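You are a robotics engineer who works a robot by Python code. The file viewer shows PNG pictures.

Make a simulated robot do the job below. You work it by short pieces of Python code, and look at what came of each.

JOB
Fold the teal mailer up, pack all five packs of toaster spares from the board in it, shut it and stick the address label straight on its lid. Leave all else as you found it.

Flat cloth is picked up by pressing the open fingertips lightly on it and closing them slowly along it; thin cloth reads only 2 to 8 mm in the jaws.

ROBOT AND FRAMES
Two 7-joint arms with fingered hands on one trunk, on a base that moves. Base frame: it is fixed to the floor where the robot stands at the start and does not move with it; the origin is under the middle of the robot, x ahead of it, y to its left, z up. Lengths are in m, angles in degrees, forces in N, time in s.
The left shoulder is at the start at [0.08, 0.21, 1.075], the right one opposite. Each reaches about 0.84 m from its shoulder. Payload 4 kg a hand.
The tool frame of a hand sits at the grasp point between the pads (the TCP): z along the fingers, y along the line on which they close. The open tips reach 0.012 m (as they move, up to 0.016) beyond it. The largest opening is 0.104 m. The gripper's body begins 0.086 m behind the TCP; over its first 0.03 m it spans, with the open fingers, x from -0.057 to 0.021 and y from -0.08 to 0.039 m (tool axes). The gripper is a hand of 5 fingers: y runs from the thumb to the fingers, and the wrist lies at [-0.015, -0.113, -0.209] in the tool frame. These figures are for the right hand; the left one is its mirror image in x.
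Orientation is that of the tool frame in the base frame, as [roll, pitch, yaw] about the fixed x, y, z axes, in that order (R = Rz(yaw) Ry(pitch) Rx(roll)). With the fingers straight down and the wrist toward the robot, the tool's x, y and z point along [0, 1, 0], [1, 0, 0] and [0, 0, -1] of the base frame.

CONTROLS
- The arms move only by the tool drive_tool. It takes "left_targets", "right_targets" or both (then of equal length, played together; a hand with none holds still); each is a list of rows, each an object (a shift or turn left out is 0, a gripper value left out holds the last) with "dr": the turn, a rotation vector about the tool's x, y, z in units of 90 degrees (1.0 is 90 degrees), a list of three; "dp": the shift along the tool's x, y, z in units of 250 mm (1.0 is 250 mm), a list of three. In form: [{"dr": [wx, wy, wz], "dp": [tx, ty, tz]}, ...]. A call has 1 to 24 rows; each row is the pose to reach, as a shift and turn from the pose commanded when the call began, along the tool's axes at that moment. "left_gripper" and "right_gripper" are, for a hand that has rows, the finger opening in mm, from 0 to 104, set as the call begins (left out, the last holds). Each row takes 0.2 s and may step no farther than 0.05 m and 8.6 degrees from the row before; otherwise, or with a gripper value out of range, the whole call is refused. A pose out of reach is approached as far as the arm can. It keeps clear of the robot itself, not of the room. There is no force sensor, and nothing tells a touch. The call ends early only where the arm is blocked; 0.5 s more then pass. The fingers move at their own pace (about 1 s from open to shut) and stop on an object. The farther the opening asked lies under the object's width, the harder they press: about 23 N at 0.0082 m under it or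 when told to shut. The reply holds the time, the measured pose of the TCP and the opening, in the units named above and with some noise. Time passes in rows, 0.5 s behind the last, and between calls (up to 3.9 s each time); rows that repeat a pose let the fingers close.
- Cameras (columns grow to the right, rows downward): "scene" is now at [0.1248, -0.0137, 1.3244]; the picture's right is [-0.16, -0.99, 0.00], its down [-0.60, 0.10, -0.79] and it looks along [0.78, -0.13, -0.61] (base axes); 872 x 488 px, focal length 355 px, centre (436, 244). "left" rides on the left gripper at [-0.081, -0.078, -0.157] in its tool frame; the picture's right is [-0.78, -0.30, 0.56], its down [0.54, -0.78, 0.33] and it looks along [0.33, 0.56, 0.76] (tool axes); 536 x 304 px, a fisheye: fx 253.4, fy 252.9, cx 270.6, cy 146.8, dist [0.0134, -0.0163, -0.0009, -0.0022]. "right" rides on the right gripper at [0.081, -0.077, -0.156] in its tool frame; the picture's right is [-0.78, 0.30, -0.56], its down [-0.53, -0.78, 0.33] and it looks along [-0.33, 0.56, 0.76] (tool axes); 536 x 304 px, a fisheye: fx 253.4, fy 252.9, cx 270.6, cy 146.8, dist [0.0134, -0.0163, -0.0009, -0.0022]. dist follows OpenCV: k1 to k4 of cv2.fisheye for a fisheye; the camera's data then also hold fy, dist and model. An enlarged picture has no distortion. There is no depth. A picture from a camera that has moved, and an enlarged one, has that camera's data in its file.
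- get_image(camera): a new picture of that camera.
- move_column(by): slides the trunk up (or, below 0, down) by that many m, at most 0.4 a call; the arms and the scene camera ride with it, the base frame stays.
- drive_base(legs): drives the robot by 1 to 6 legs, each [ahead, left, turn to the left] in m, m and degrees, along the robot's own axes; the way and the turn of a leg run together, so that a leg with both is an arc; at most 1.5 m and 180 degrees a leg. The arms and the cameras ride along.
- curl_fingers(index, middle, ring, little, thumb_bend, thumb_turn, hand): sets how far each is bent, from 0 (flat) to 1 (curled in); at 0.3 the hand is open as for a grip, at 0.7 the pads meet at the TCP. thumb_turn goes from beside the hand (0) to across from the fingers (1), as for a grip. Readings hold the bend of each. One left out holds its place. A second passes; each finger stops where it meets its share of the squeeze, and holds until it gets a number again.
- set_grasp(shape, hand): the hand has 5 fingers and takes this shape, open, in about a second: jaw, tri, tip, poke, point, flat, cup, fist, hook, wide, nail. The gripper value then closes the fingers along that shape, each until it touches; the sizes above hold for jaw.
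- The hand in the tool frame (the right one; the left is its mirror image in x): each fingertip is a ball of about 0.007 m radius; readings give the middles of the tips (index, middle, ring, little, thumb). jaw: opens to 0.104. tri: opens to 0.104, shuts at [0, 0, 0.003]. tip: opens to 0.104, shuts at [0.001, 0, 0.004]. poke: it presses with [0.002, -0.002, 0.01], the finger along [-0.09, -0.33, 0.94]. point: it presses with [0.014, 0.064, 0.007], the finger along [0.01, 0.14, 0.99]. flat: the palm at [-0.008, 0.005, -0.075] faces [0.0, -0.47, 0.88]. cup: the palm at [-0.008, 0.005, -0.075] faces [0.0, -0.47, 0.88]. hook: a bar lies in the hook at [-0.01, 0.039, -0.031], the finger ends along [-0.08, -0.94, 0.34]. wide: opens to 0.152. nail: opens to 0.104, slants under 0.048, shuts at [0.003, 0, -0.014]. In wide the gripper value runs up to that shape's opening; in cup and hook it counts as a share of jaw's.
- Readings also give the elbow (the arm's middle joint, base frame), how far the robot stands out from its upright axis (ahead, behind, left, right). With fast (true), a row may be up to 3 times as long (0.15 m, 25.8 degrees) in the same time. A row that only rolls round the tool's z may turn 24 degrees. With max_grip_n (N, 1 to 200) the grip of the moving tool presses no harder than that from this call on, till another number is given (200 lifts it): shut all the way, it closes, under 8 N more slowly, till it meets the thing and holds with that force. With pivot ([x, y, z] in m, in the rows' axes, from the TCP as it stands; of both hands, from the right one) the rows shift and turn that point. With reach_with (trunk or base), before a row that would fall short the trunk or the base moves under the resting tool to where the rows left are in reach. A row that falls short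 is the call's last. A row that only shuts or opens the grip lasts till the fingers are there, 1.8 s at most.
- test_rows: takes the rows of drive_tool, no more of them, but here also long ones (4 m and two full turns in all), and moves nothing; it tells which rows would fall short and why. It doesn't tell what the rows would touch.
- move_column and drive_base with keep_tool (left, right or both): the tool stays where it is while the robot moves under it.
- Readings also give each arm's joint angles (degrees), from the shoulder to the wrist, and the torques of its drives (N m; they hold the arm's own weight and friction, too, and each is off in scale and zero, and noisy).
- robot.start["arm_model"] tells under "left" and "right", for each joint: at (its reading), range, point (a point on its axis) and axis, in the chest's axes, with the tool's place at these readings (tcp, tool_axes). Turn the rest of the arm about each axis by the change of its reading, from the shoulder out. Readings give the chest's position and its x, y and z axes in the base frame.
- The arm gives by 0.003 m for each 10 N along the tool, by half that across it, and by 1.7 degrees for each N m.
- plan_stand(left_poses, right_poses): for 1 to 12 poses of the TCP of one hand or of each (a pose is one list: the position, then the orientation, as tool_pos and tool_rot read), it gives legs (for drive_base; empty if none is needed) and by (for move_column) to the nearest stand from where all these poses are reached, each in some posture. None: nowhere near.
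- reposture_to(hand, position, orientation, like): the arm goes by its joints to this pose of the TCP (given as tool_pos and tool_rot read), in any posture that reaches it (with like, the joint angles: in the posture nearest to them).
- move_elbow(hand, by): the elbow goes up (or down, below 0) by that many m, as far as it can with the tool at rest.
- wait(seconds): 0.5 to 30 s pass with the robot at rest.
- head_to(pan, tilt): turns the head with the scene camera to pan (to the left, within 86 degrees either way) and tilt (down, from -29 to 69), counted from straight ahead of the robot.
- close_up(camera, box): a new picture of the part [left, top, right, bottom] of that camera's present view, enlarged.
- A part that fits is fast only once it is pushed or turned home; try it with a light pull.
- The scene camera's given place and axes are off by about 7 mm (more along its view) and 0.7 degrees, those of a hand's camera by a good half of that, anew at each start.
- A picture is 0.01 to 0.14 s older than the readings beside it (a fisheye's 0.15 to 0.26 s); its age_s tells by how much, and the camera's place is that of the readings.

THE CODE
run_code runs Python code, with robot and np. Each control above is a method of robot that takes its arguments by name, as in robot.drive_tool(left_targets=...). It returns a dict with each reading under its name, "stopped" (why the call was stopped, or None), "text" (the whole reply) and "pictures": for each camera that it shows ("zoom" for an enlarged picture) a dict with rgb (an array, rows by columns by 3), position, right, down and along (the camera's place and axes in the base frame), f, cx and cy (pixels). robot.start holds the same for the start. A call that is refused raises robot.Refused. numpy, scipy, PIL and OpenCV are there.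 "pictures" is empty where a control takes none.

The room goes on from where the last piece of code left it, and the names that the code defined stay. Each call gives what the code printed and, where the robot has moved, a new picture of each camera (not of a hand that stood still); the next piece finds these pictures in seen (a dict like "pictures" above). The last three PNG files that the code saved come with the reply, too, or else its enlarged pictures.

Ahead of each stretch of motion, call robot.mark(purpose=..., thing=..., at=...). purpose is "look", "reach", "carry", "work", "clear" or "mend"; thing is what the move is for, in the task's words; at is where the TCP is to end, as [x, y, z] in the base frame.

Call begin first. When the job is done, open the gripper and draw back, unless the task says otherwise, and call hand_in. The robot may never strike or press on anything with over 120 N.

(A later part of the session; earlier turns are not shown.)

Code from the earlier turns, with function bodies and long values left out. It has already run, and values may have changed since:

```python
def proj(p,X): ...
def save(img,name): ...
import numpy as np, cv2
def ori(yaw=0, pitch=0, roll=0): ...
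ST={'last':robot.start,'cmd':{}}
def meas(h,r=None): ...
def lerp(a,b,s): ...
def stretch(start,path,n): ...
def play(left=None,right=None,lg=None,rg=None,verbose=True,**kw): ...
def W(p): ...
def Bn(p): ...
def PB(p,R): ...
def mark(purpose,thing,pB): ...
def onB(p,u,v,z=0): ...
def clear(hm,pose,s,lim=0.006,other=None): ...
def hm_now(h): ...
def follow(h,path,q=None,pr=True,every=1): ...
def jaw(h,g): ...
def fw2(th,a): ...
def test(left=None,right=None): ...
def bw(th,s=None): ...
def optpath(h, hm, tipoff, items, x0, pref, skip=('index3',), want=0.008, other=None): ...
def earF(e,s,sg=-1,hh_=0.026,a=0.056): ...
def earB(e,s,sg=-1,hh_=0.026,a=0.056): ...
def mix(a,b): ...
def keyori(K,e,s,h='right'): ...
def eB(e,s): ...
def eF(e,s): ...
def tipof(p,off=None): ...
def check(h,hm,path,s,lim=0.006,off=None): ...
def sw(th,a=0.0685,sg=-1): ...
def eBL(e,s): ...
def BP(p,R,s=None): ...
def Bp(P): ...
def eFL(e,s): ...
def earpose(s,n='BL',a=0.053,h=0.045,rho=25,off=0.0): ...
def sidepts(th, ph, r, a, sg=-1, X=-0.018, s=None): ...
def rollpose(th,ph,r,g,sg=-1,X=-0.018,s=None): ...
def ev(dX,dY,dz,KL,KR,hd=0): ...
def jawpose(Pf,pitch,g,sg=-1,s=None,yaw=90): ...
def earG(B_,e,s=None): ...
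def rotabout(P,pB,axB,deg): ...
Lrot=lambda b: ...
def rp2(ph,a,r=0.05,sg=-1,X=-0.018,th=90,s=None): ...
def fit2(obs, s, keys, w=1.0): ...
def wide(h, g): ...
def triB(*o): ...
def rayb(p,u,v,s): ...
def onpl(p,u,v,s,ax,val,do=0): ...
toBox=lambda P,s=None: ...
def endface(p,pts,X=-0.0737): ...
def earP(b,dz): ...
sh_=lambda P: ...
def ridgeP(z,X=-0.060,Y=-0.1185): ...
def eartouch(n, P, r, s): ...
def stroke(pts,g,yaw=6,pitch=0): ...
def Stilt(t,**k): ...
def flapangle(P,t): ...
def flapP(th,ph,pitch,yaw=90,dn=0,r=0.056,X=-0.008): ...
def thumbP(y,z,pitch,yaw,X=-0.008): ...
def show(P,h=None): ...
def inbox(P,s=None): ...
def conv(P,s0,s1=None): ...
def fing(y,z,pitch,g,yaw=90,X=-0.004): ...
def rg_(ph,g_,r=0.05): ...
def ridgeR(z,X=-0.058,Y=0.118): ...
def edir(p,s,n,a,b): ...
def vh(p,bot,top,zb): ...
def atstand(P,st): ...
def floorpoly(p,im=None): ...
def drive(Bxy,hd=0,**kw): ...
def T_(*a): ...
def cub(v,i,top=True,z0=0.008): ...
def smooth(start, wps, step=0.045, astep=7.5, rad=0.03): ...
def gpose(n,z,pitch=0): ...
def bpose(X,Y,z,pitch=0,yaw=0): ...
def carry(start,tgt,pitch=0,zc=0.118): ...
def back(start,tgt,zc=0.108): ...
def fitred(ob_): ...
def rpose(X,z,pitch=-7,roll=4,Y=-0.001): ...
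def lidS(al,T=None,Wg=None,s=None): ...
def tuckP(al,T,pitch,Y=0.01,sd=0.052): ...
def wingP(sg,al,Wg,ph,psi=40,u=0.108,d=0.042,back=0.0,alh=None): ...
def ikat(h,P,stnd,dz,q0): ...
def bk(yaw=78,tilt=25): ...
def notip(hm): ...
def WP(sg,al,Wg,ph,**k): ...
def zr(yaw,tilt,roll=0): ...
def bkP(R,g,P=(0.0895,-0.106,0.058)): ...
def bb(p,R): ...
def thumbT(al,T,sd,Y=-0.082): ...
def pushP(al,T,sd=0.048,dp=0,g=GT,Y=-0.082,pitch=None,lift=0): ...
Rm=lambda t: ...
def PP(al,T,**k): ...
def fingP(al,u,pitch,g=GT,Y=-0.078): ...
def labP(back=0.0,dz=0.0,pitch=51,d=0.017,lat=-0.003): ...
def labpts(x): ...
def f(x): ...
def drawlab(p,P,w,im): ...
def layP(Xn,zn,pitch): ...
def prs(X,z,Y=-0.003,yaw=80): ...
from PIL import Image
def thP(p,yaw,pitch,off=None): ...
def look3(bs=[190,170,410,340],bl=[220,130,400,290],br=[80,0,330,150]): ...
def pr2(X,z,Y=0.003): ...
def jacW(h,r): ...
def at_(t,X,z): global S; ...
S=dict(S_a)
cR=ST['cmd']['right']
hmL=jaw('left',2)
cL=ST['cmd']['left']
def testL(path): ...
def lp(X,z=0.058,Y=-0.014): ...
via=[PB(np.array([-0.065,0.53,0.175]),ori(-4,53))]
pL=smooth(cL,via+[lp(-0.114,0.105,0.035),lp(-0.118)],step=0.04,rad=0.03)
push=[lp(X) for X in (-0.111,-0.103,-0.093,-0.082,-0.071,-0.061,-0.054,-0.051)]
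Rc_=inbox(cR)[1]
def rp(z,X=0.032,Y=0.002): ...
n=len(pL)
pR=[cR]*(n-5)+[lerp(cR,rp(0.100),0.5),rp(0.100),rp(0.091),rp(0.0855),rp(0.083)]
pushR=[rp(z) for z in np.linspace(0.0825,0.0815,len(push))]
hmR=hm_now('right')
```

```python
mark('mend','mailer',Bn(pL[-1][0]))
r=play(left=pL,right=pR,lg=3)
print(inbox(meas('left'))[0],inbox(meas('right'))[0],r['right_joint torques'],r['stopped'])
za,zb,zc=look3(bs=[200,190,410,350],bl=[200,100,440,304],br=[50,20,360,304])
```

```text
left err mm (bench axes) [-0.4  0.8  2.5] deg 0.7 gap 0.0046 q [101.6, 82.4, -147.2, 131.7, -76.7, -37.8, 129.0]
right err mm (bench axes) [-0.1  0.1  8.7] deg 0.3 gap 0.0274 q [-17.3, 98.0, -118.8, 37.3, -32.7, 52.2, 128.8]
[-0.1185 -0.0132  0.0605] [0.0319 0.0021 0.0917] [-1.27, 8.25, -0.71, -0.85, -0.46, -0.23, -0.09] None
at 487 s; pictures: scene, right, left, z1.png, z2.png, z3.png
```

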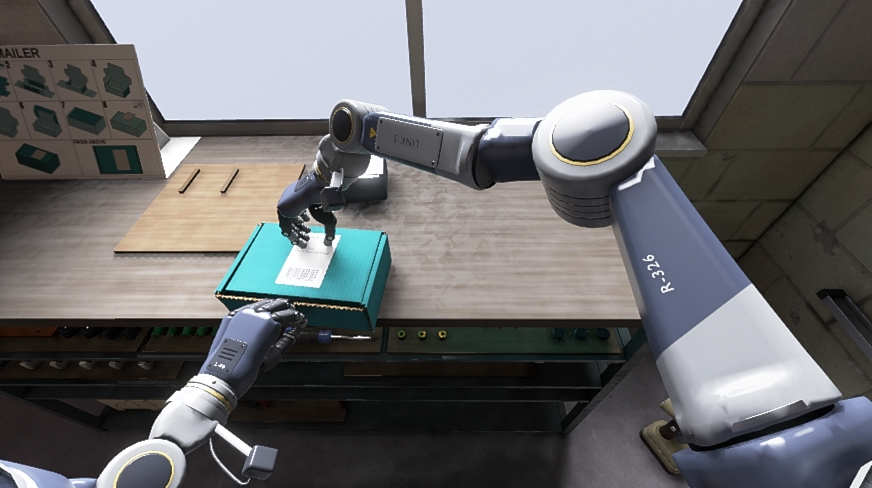

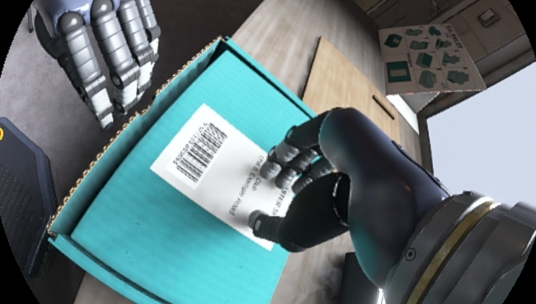

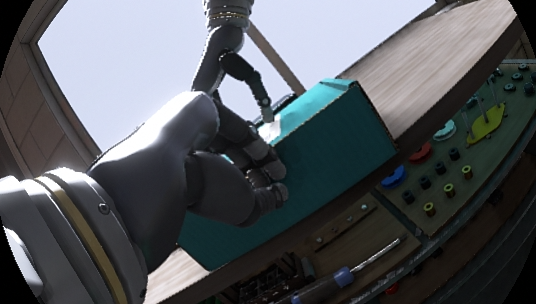

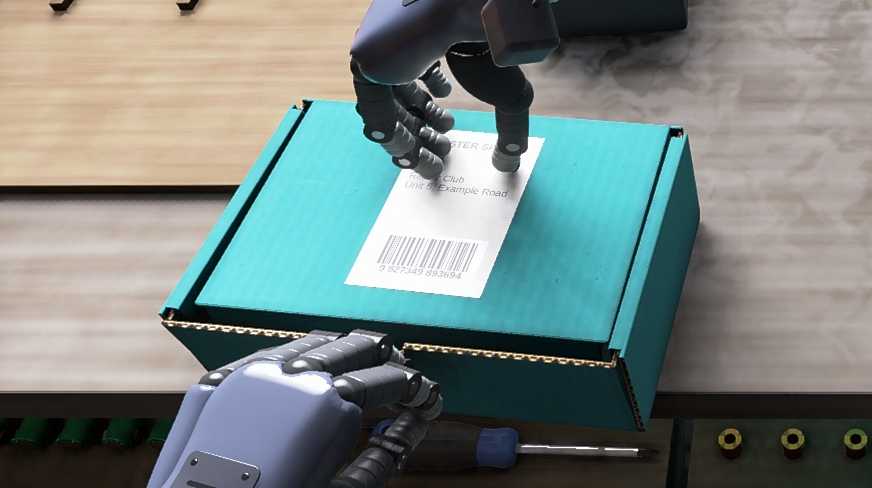

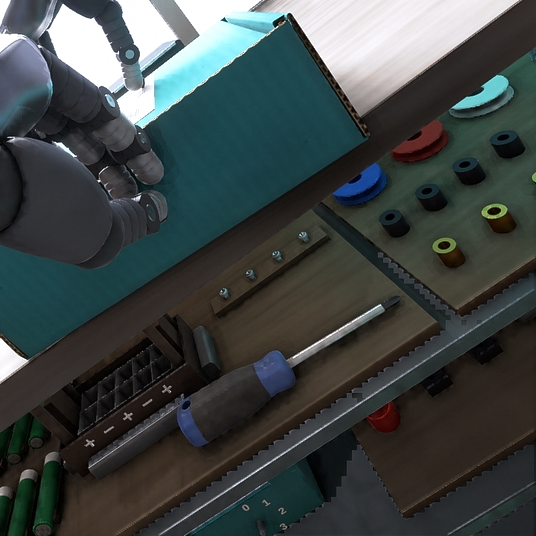

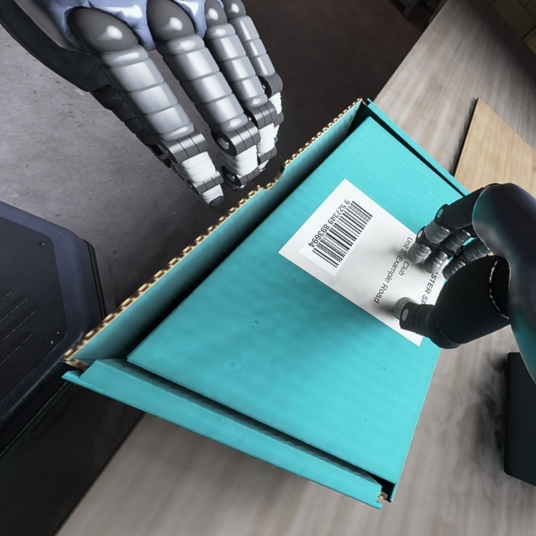

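```python
pushR=[rp(z) for z in np.linspace(0.085,0.084,len(push))]
mark('mend','mailer',Bn(push[-1][0]))
r=play(left=push,right=pushR)
print(inbox(meas('left'))[0],inbox(meas('right'))[0],r['right_joint torques'],r['stopped'])
za,zb,zc=look3(bs=[210,170,420,330],bl=None,br=[50,20,360,304])
```

```text
left err mm (bench axes) [-2.8 -0.3  2.8] deg 0.6 gap 0.0027 q [88.3, 78.6, -135.3, 125.4, -57.5, -37.3, 120.2]
right err mm (bench axes) [ 1.1 -0.3  6.6] deg 0.2 gap 0.0279 q [-17.1, 97.8, -118.7, 37.5, -32.7, 52.0, 128.4]
[-0.0538 -0.0146  0.0608] [0.0331 0.0018 0.0906] [-1.29, 12.06, 0.89, -1.07, 0.16, 0.11, 0.18] None
at 489 s; pictures: scene, left, z1.png, z3.png
```

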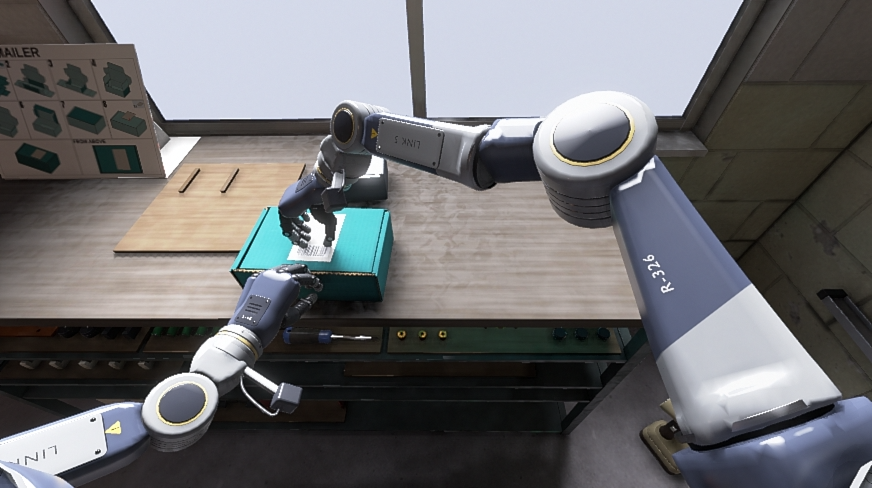

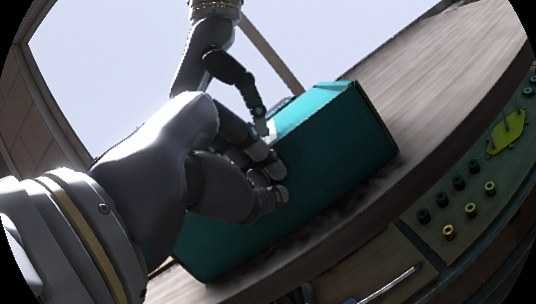

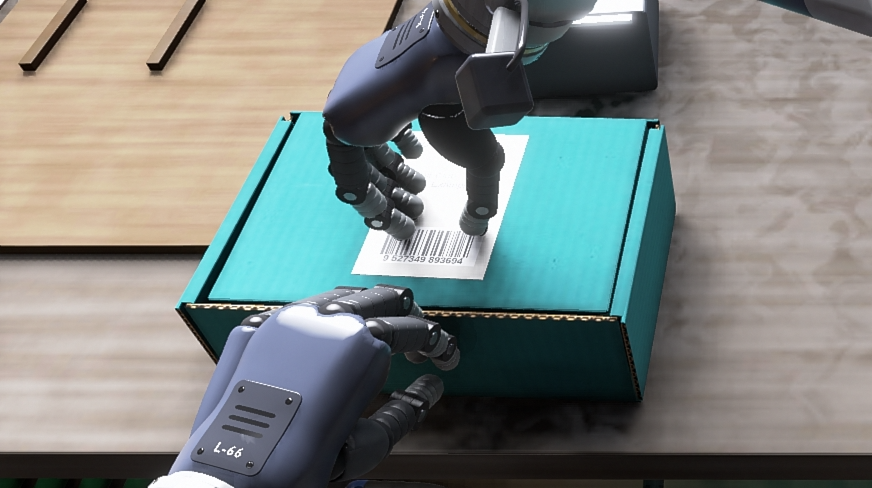

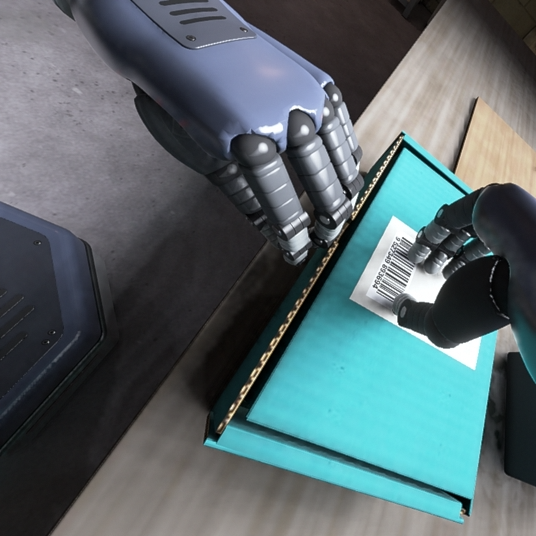

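```python
S_p=dict(S)
cL=ST['cmd']['left']; cR=ST['cmd']['right']
L1_=[lp(-0.058,0.059),lp(-0.071,0.066),lp(-0.085,0.085,-0.005)]
R1_=[rp(0.092),rp(0.104),rp(0.125,0.028,-0.008)]
Lend=PB(np.array([-0.075,0.54,0.195]),ori(-4,52)); Rend=PB(np.array([-0.02,0.08,0.20]),ori(80,12))
L2_=smooth(L1_[-1],[lp(-0.085,0.135,0.04),Lend],step=0.04); R2_=smooth(R1_[-1],[rp(0.165,0.02,-0.06),Rend],step=0.045)
n=max(len(L2_),len(R2_)); L2_=stretch(L1_[-1],L2_,n); R2_=stretch(R1_[-1],R2_,n)
test(left=L1_+L2_,right=R1_+R2_)
Sn=dict(S,x=-0.02,y=0.379,yaw=-2.5,F=91,B=91,lid=91)
hmL=jaw('left',50); hmR=jaw('right',50)
for i,(a,b) in enumerate(zip(L2_,R2_)): print(i,clear(hmL,a,Sn,0.02,other=(hmR,b)),'|',clear(hmR,b,Sn,0.02))
```

```text
every row is in reach
left fingertips at the last pose, as now bent (base frame): [[0.385, 0.436, 0.961], [0.378, 0.451, 0.961], [0.367, 0.465, 0.963], [0.354, 0.474, 0.973], [0.371, 0.436, 0.947]]
right fingertips at the last pose, as now bent (base frame): [[0.631, 0.077, 0.961], [0.647, 0.082, 0.961], [0.663, 0.087, 0.965], [0.678, 0.092, 0.977], [0.648, 0.04, 0.954]]
0  | 
1  | 
2  | 
3  | 
4  | 
5  | 
6  | 
7  | 
8  |
at 489 s; pictures: scene
```

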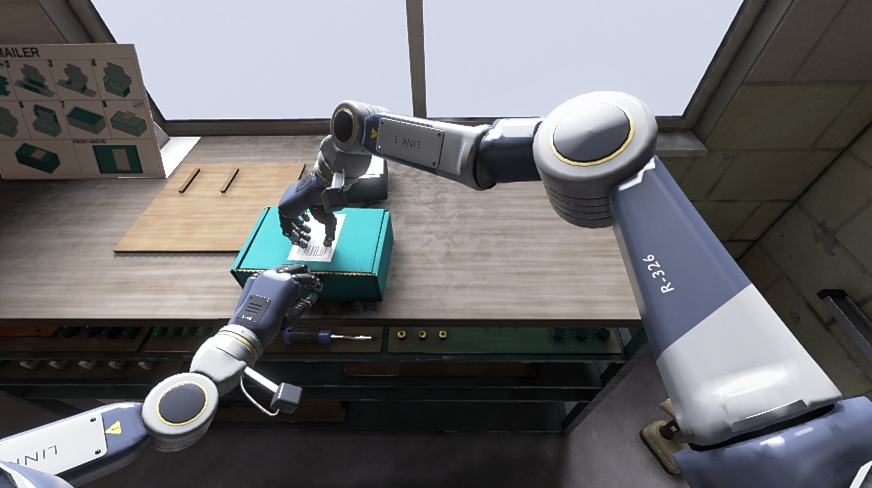

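```python
mark('clear','mailer',Bn(R1_[-1][0]))
r=play(left=L1_,right=R1_)
za,zb,zc=look3(bs=[210,170,420,330],bl=[200,60,440,280],br=[90,60,330,290])
```

```text
left err mm (bench axes) [-1.2 -1.6 -0.2] deg 0.5 gap 0.0025 q [96.9, 84.8, -136.8, 132.1, -62.7, -34.6, 124.6]
right err mm (bench axes) [-1.  -0.1  0.6] deg 0.2 gap 0.0266 q [-14.3, 102.8, -118.1, 42.7, -32.4, 53.0, 131.2]
at 490 s; pictures: scene, right, left, z1.png, z2.png, z3.png
```

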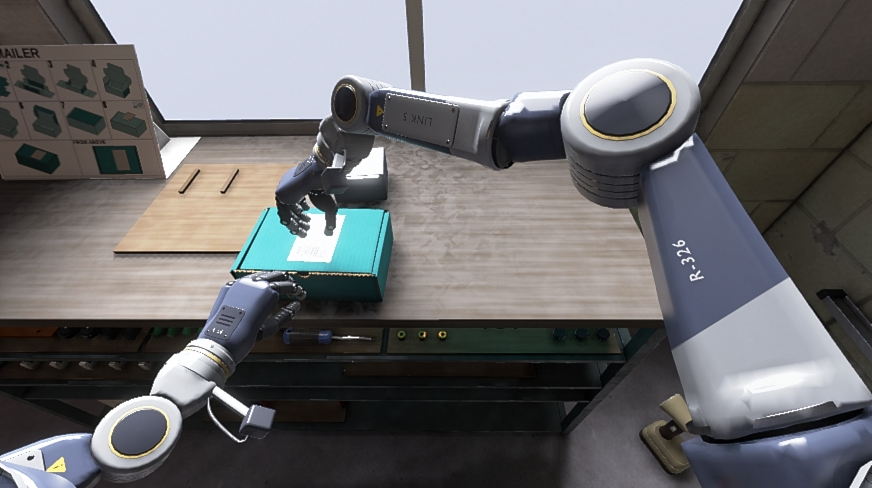

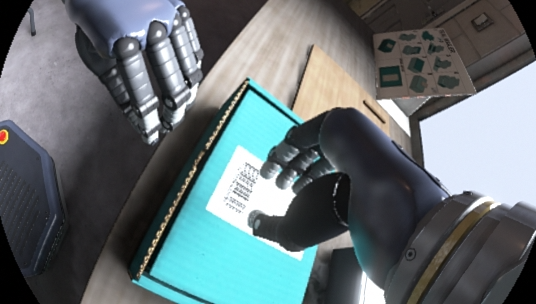

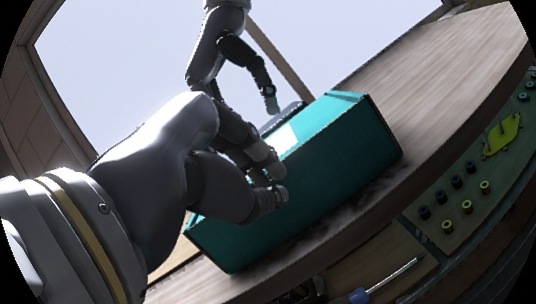

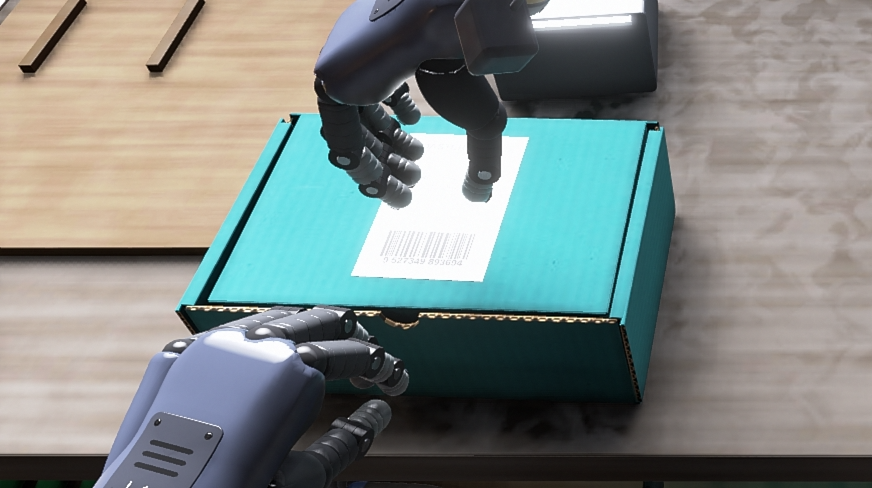

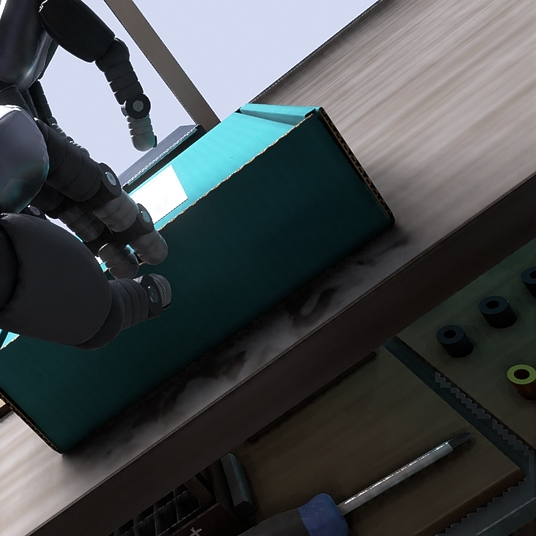

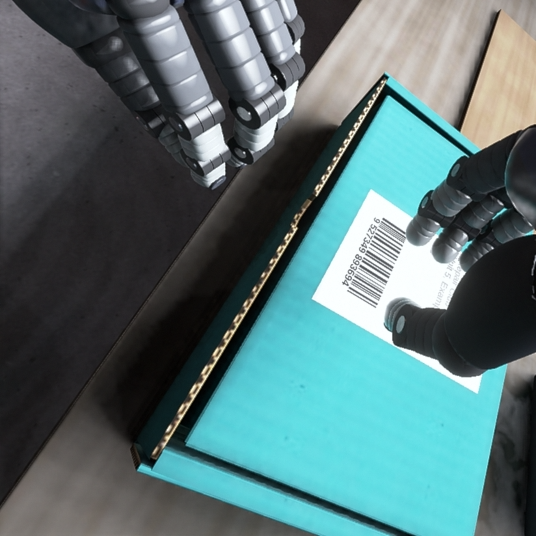

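```python
mark('clear','mailer',Bn(Rend[0]))
r=play(left=L2_,right=R2_,lg=60,rg=80)
za,zb,zc=look3(bs=[215,185,410,320],bl=None,br=[100,0,330,200])
```

```text
left err mm (bench axes) [-0.6 -0.1  0.5] deg 0.9 gap 0.0606 q [103.8, 93.5, -110.0, 118.0, -66.4, -20.7, 151.3]
right err mm (bench axes) [-2.4 -2.8 -1.2] deg 0.2 gap 0.0809 q [42.7, 102.6, -91.2, 75.2, -38.5, 60.3, 123.3]
at 492 s; pictures: scene, right, left, z1.png, z3.png
```

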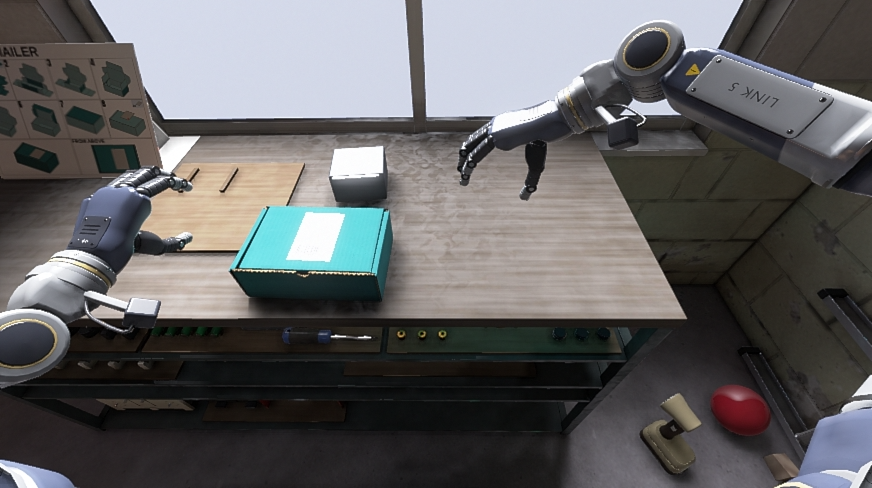

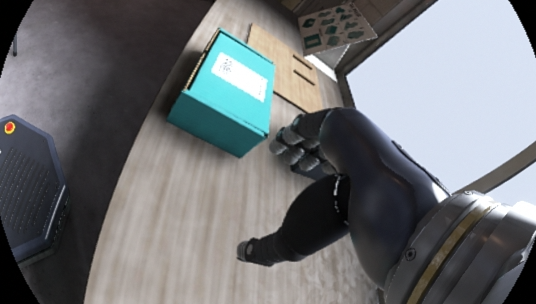

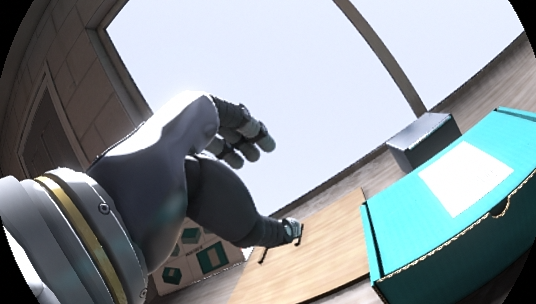

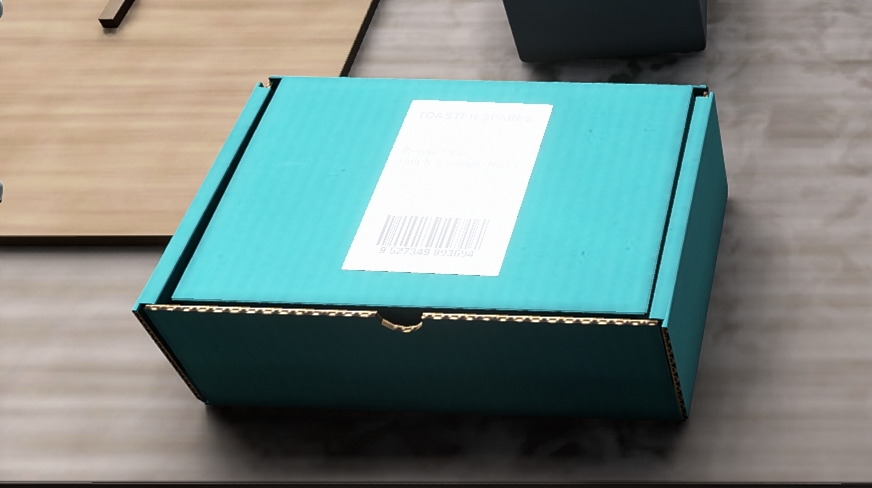

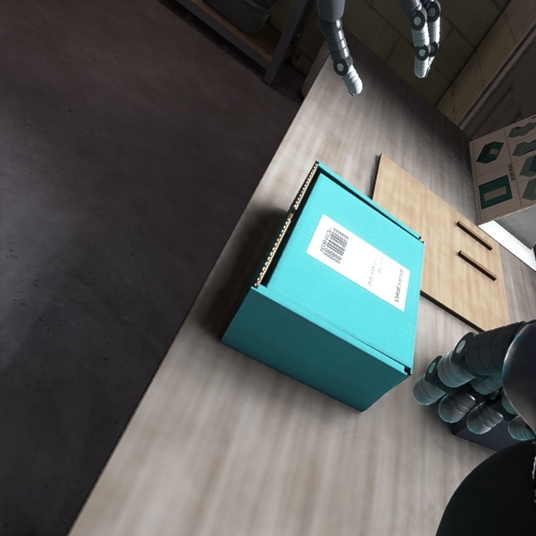

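```python
P_={k:onB(za,*v,0.079) for k,v in dict(NL=(342,269),NR=(499,276),FR=(552,105),FL=(412,100),lFL=(173,299),lFR=(645,313),lBR=(692,86),lBL=(280,76)).items()}
def yw_(a,b): d=P_[a]-P_[b]; return round(np.degrees(np.arctan2(d[1],d[0])),2), round(np.linalg.norm(d),4)
print('label',yw_('FL','NL'),yw_('FR','NR'),yw_('NL','NR'),yw_('FL','FR'))
print('lid  ',yw_('lBL','lFL'),yw_('lBR','lFR'),yw_('lFL','lFR'),yw_('lBL','lBR'))
print('offset mm',np.round(1000*(np.mean([P_[k] for k in ('NL','NR','FR','FL')],0)-np.mean([P_[k] for k in ('lFL','lFR','lBR','lBL')],0)),1))
p0=robot.start['pictures']['scene']; sc=seen['scene']
pts=[onB(sc,113,251,0.006),onB(sc,305,163,0.006),onB(sc,331,176,0.075),onB(sc,386,176,0.075),onB(sc,384,146,0.075)]
im=Image.fromarray(p0['rgb']).copy()
from PIL import ImageDraw
dr=ImageDraw.Draw(im)
for q_ in pts:
    u,v=proj(p0,np.array([W(q_)]))[0]; dr.ellipse([u-2,v-2,u+2,v+2],outline=(255,0,0))
im.save('/tmp/start_cmp.png')
zl=robot.close_up(camera='left',box=[340,90,536,304])['pictures']['zoom']; save(zl['rgb'],'/tmp/z2.png')
```

```text
label (np.float64(-1.43), np.float64(0.1152)) (np.float64(-1.55), np.float64(0.1156)) (np.float64(87.61), np.float64(0.0743)) (np.float64(87.92), np.float64(0.0745))
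lid   (np.float64(0.26), np.float64(0.1516)) (np.float64(-1.55), np.float64(0.1519)) (np.float64(88.73), np.float64(0.2172)) (np.float64(88.82), np.float64(0.222))
offset mm [ 1.5 -1.3  0. ]
at 492 s; pictures: start_cmp.png, z2.png
```

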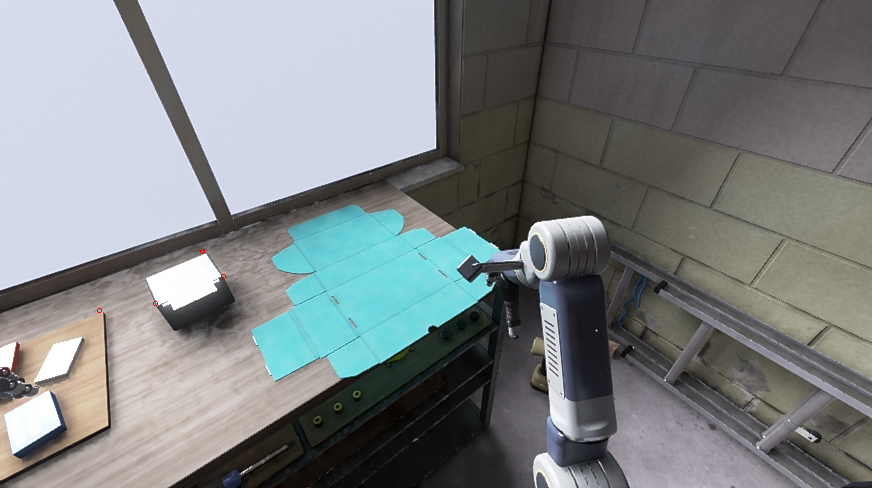

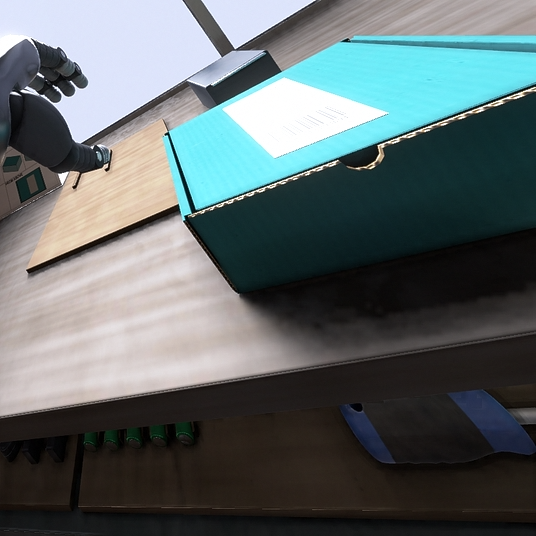

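Request:
hand_in()

```text
Handed in.
```

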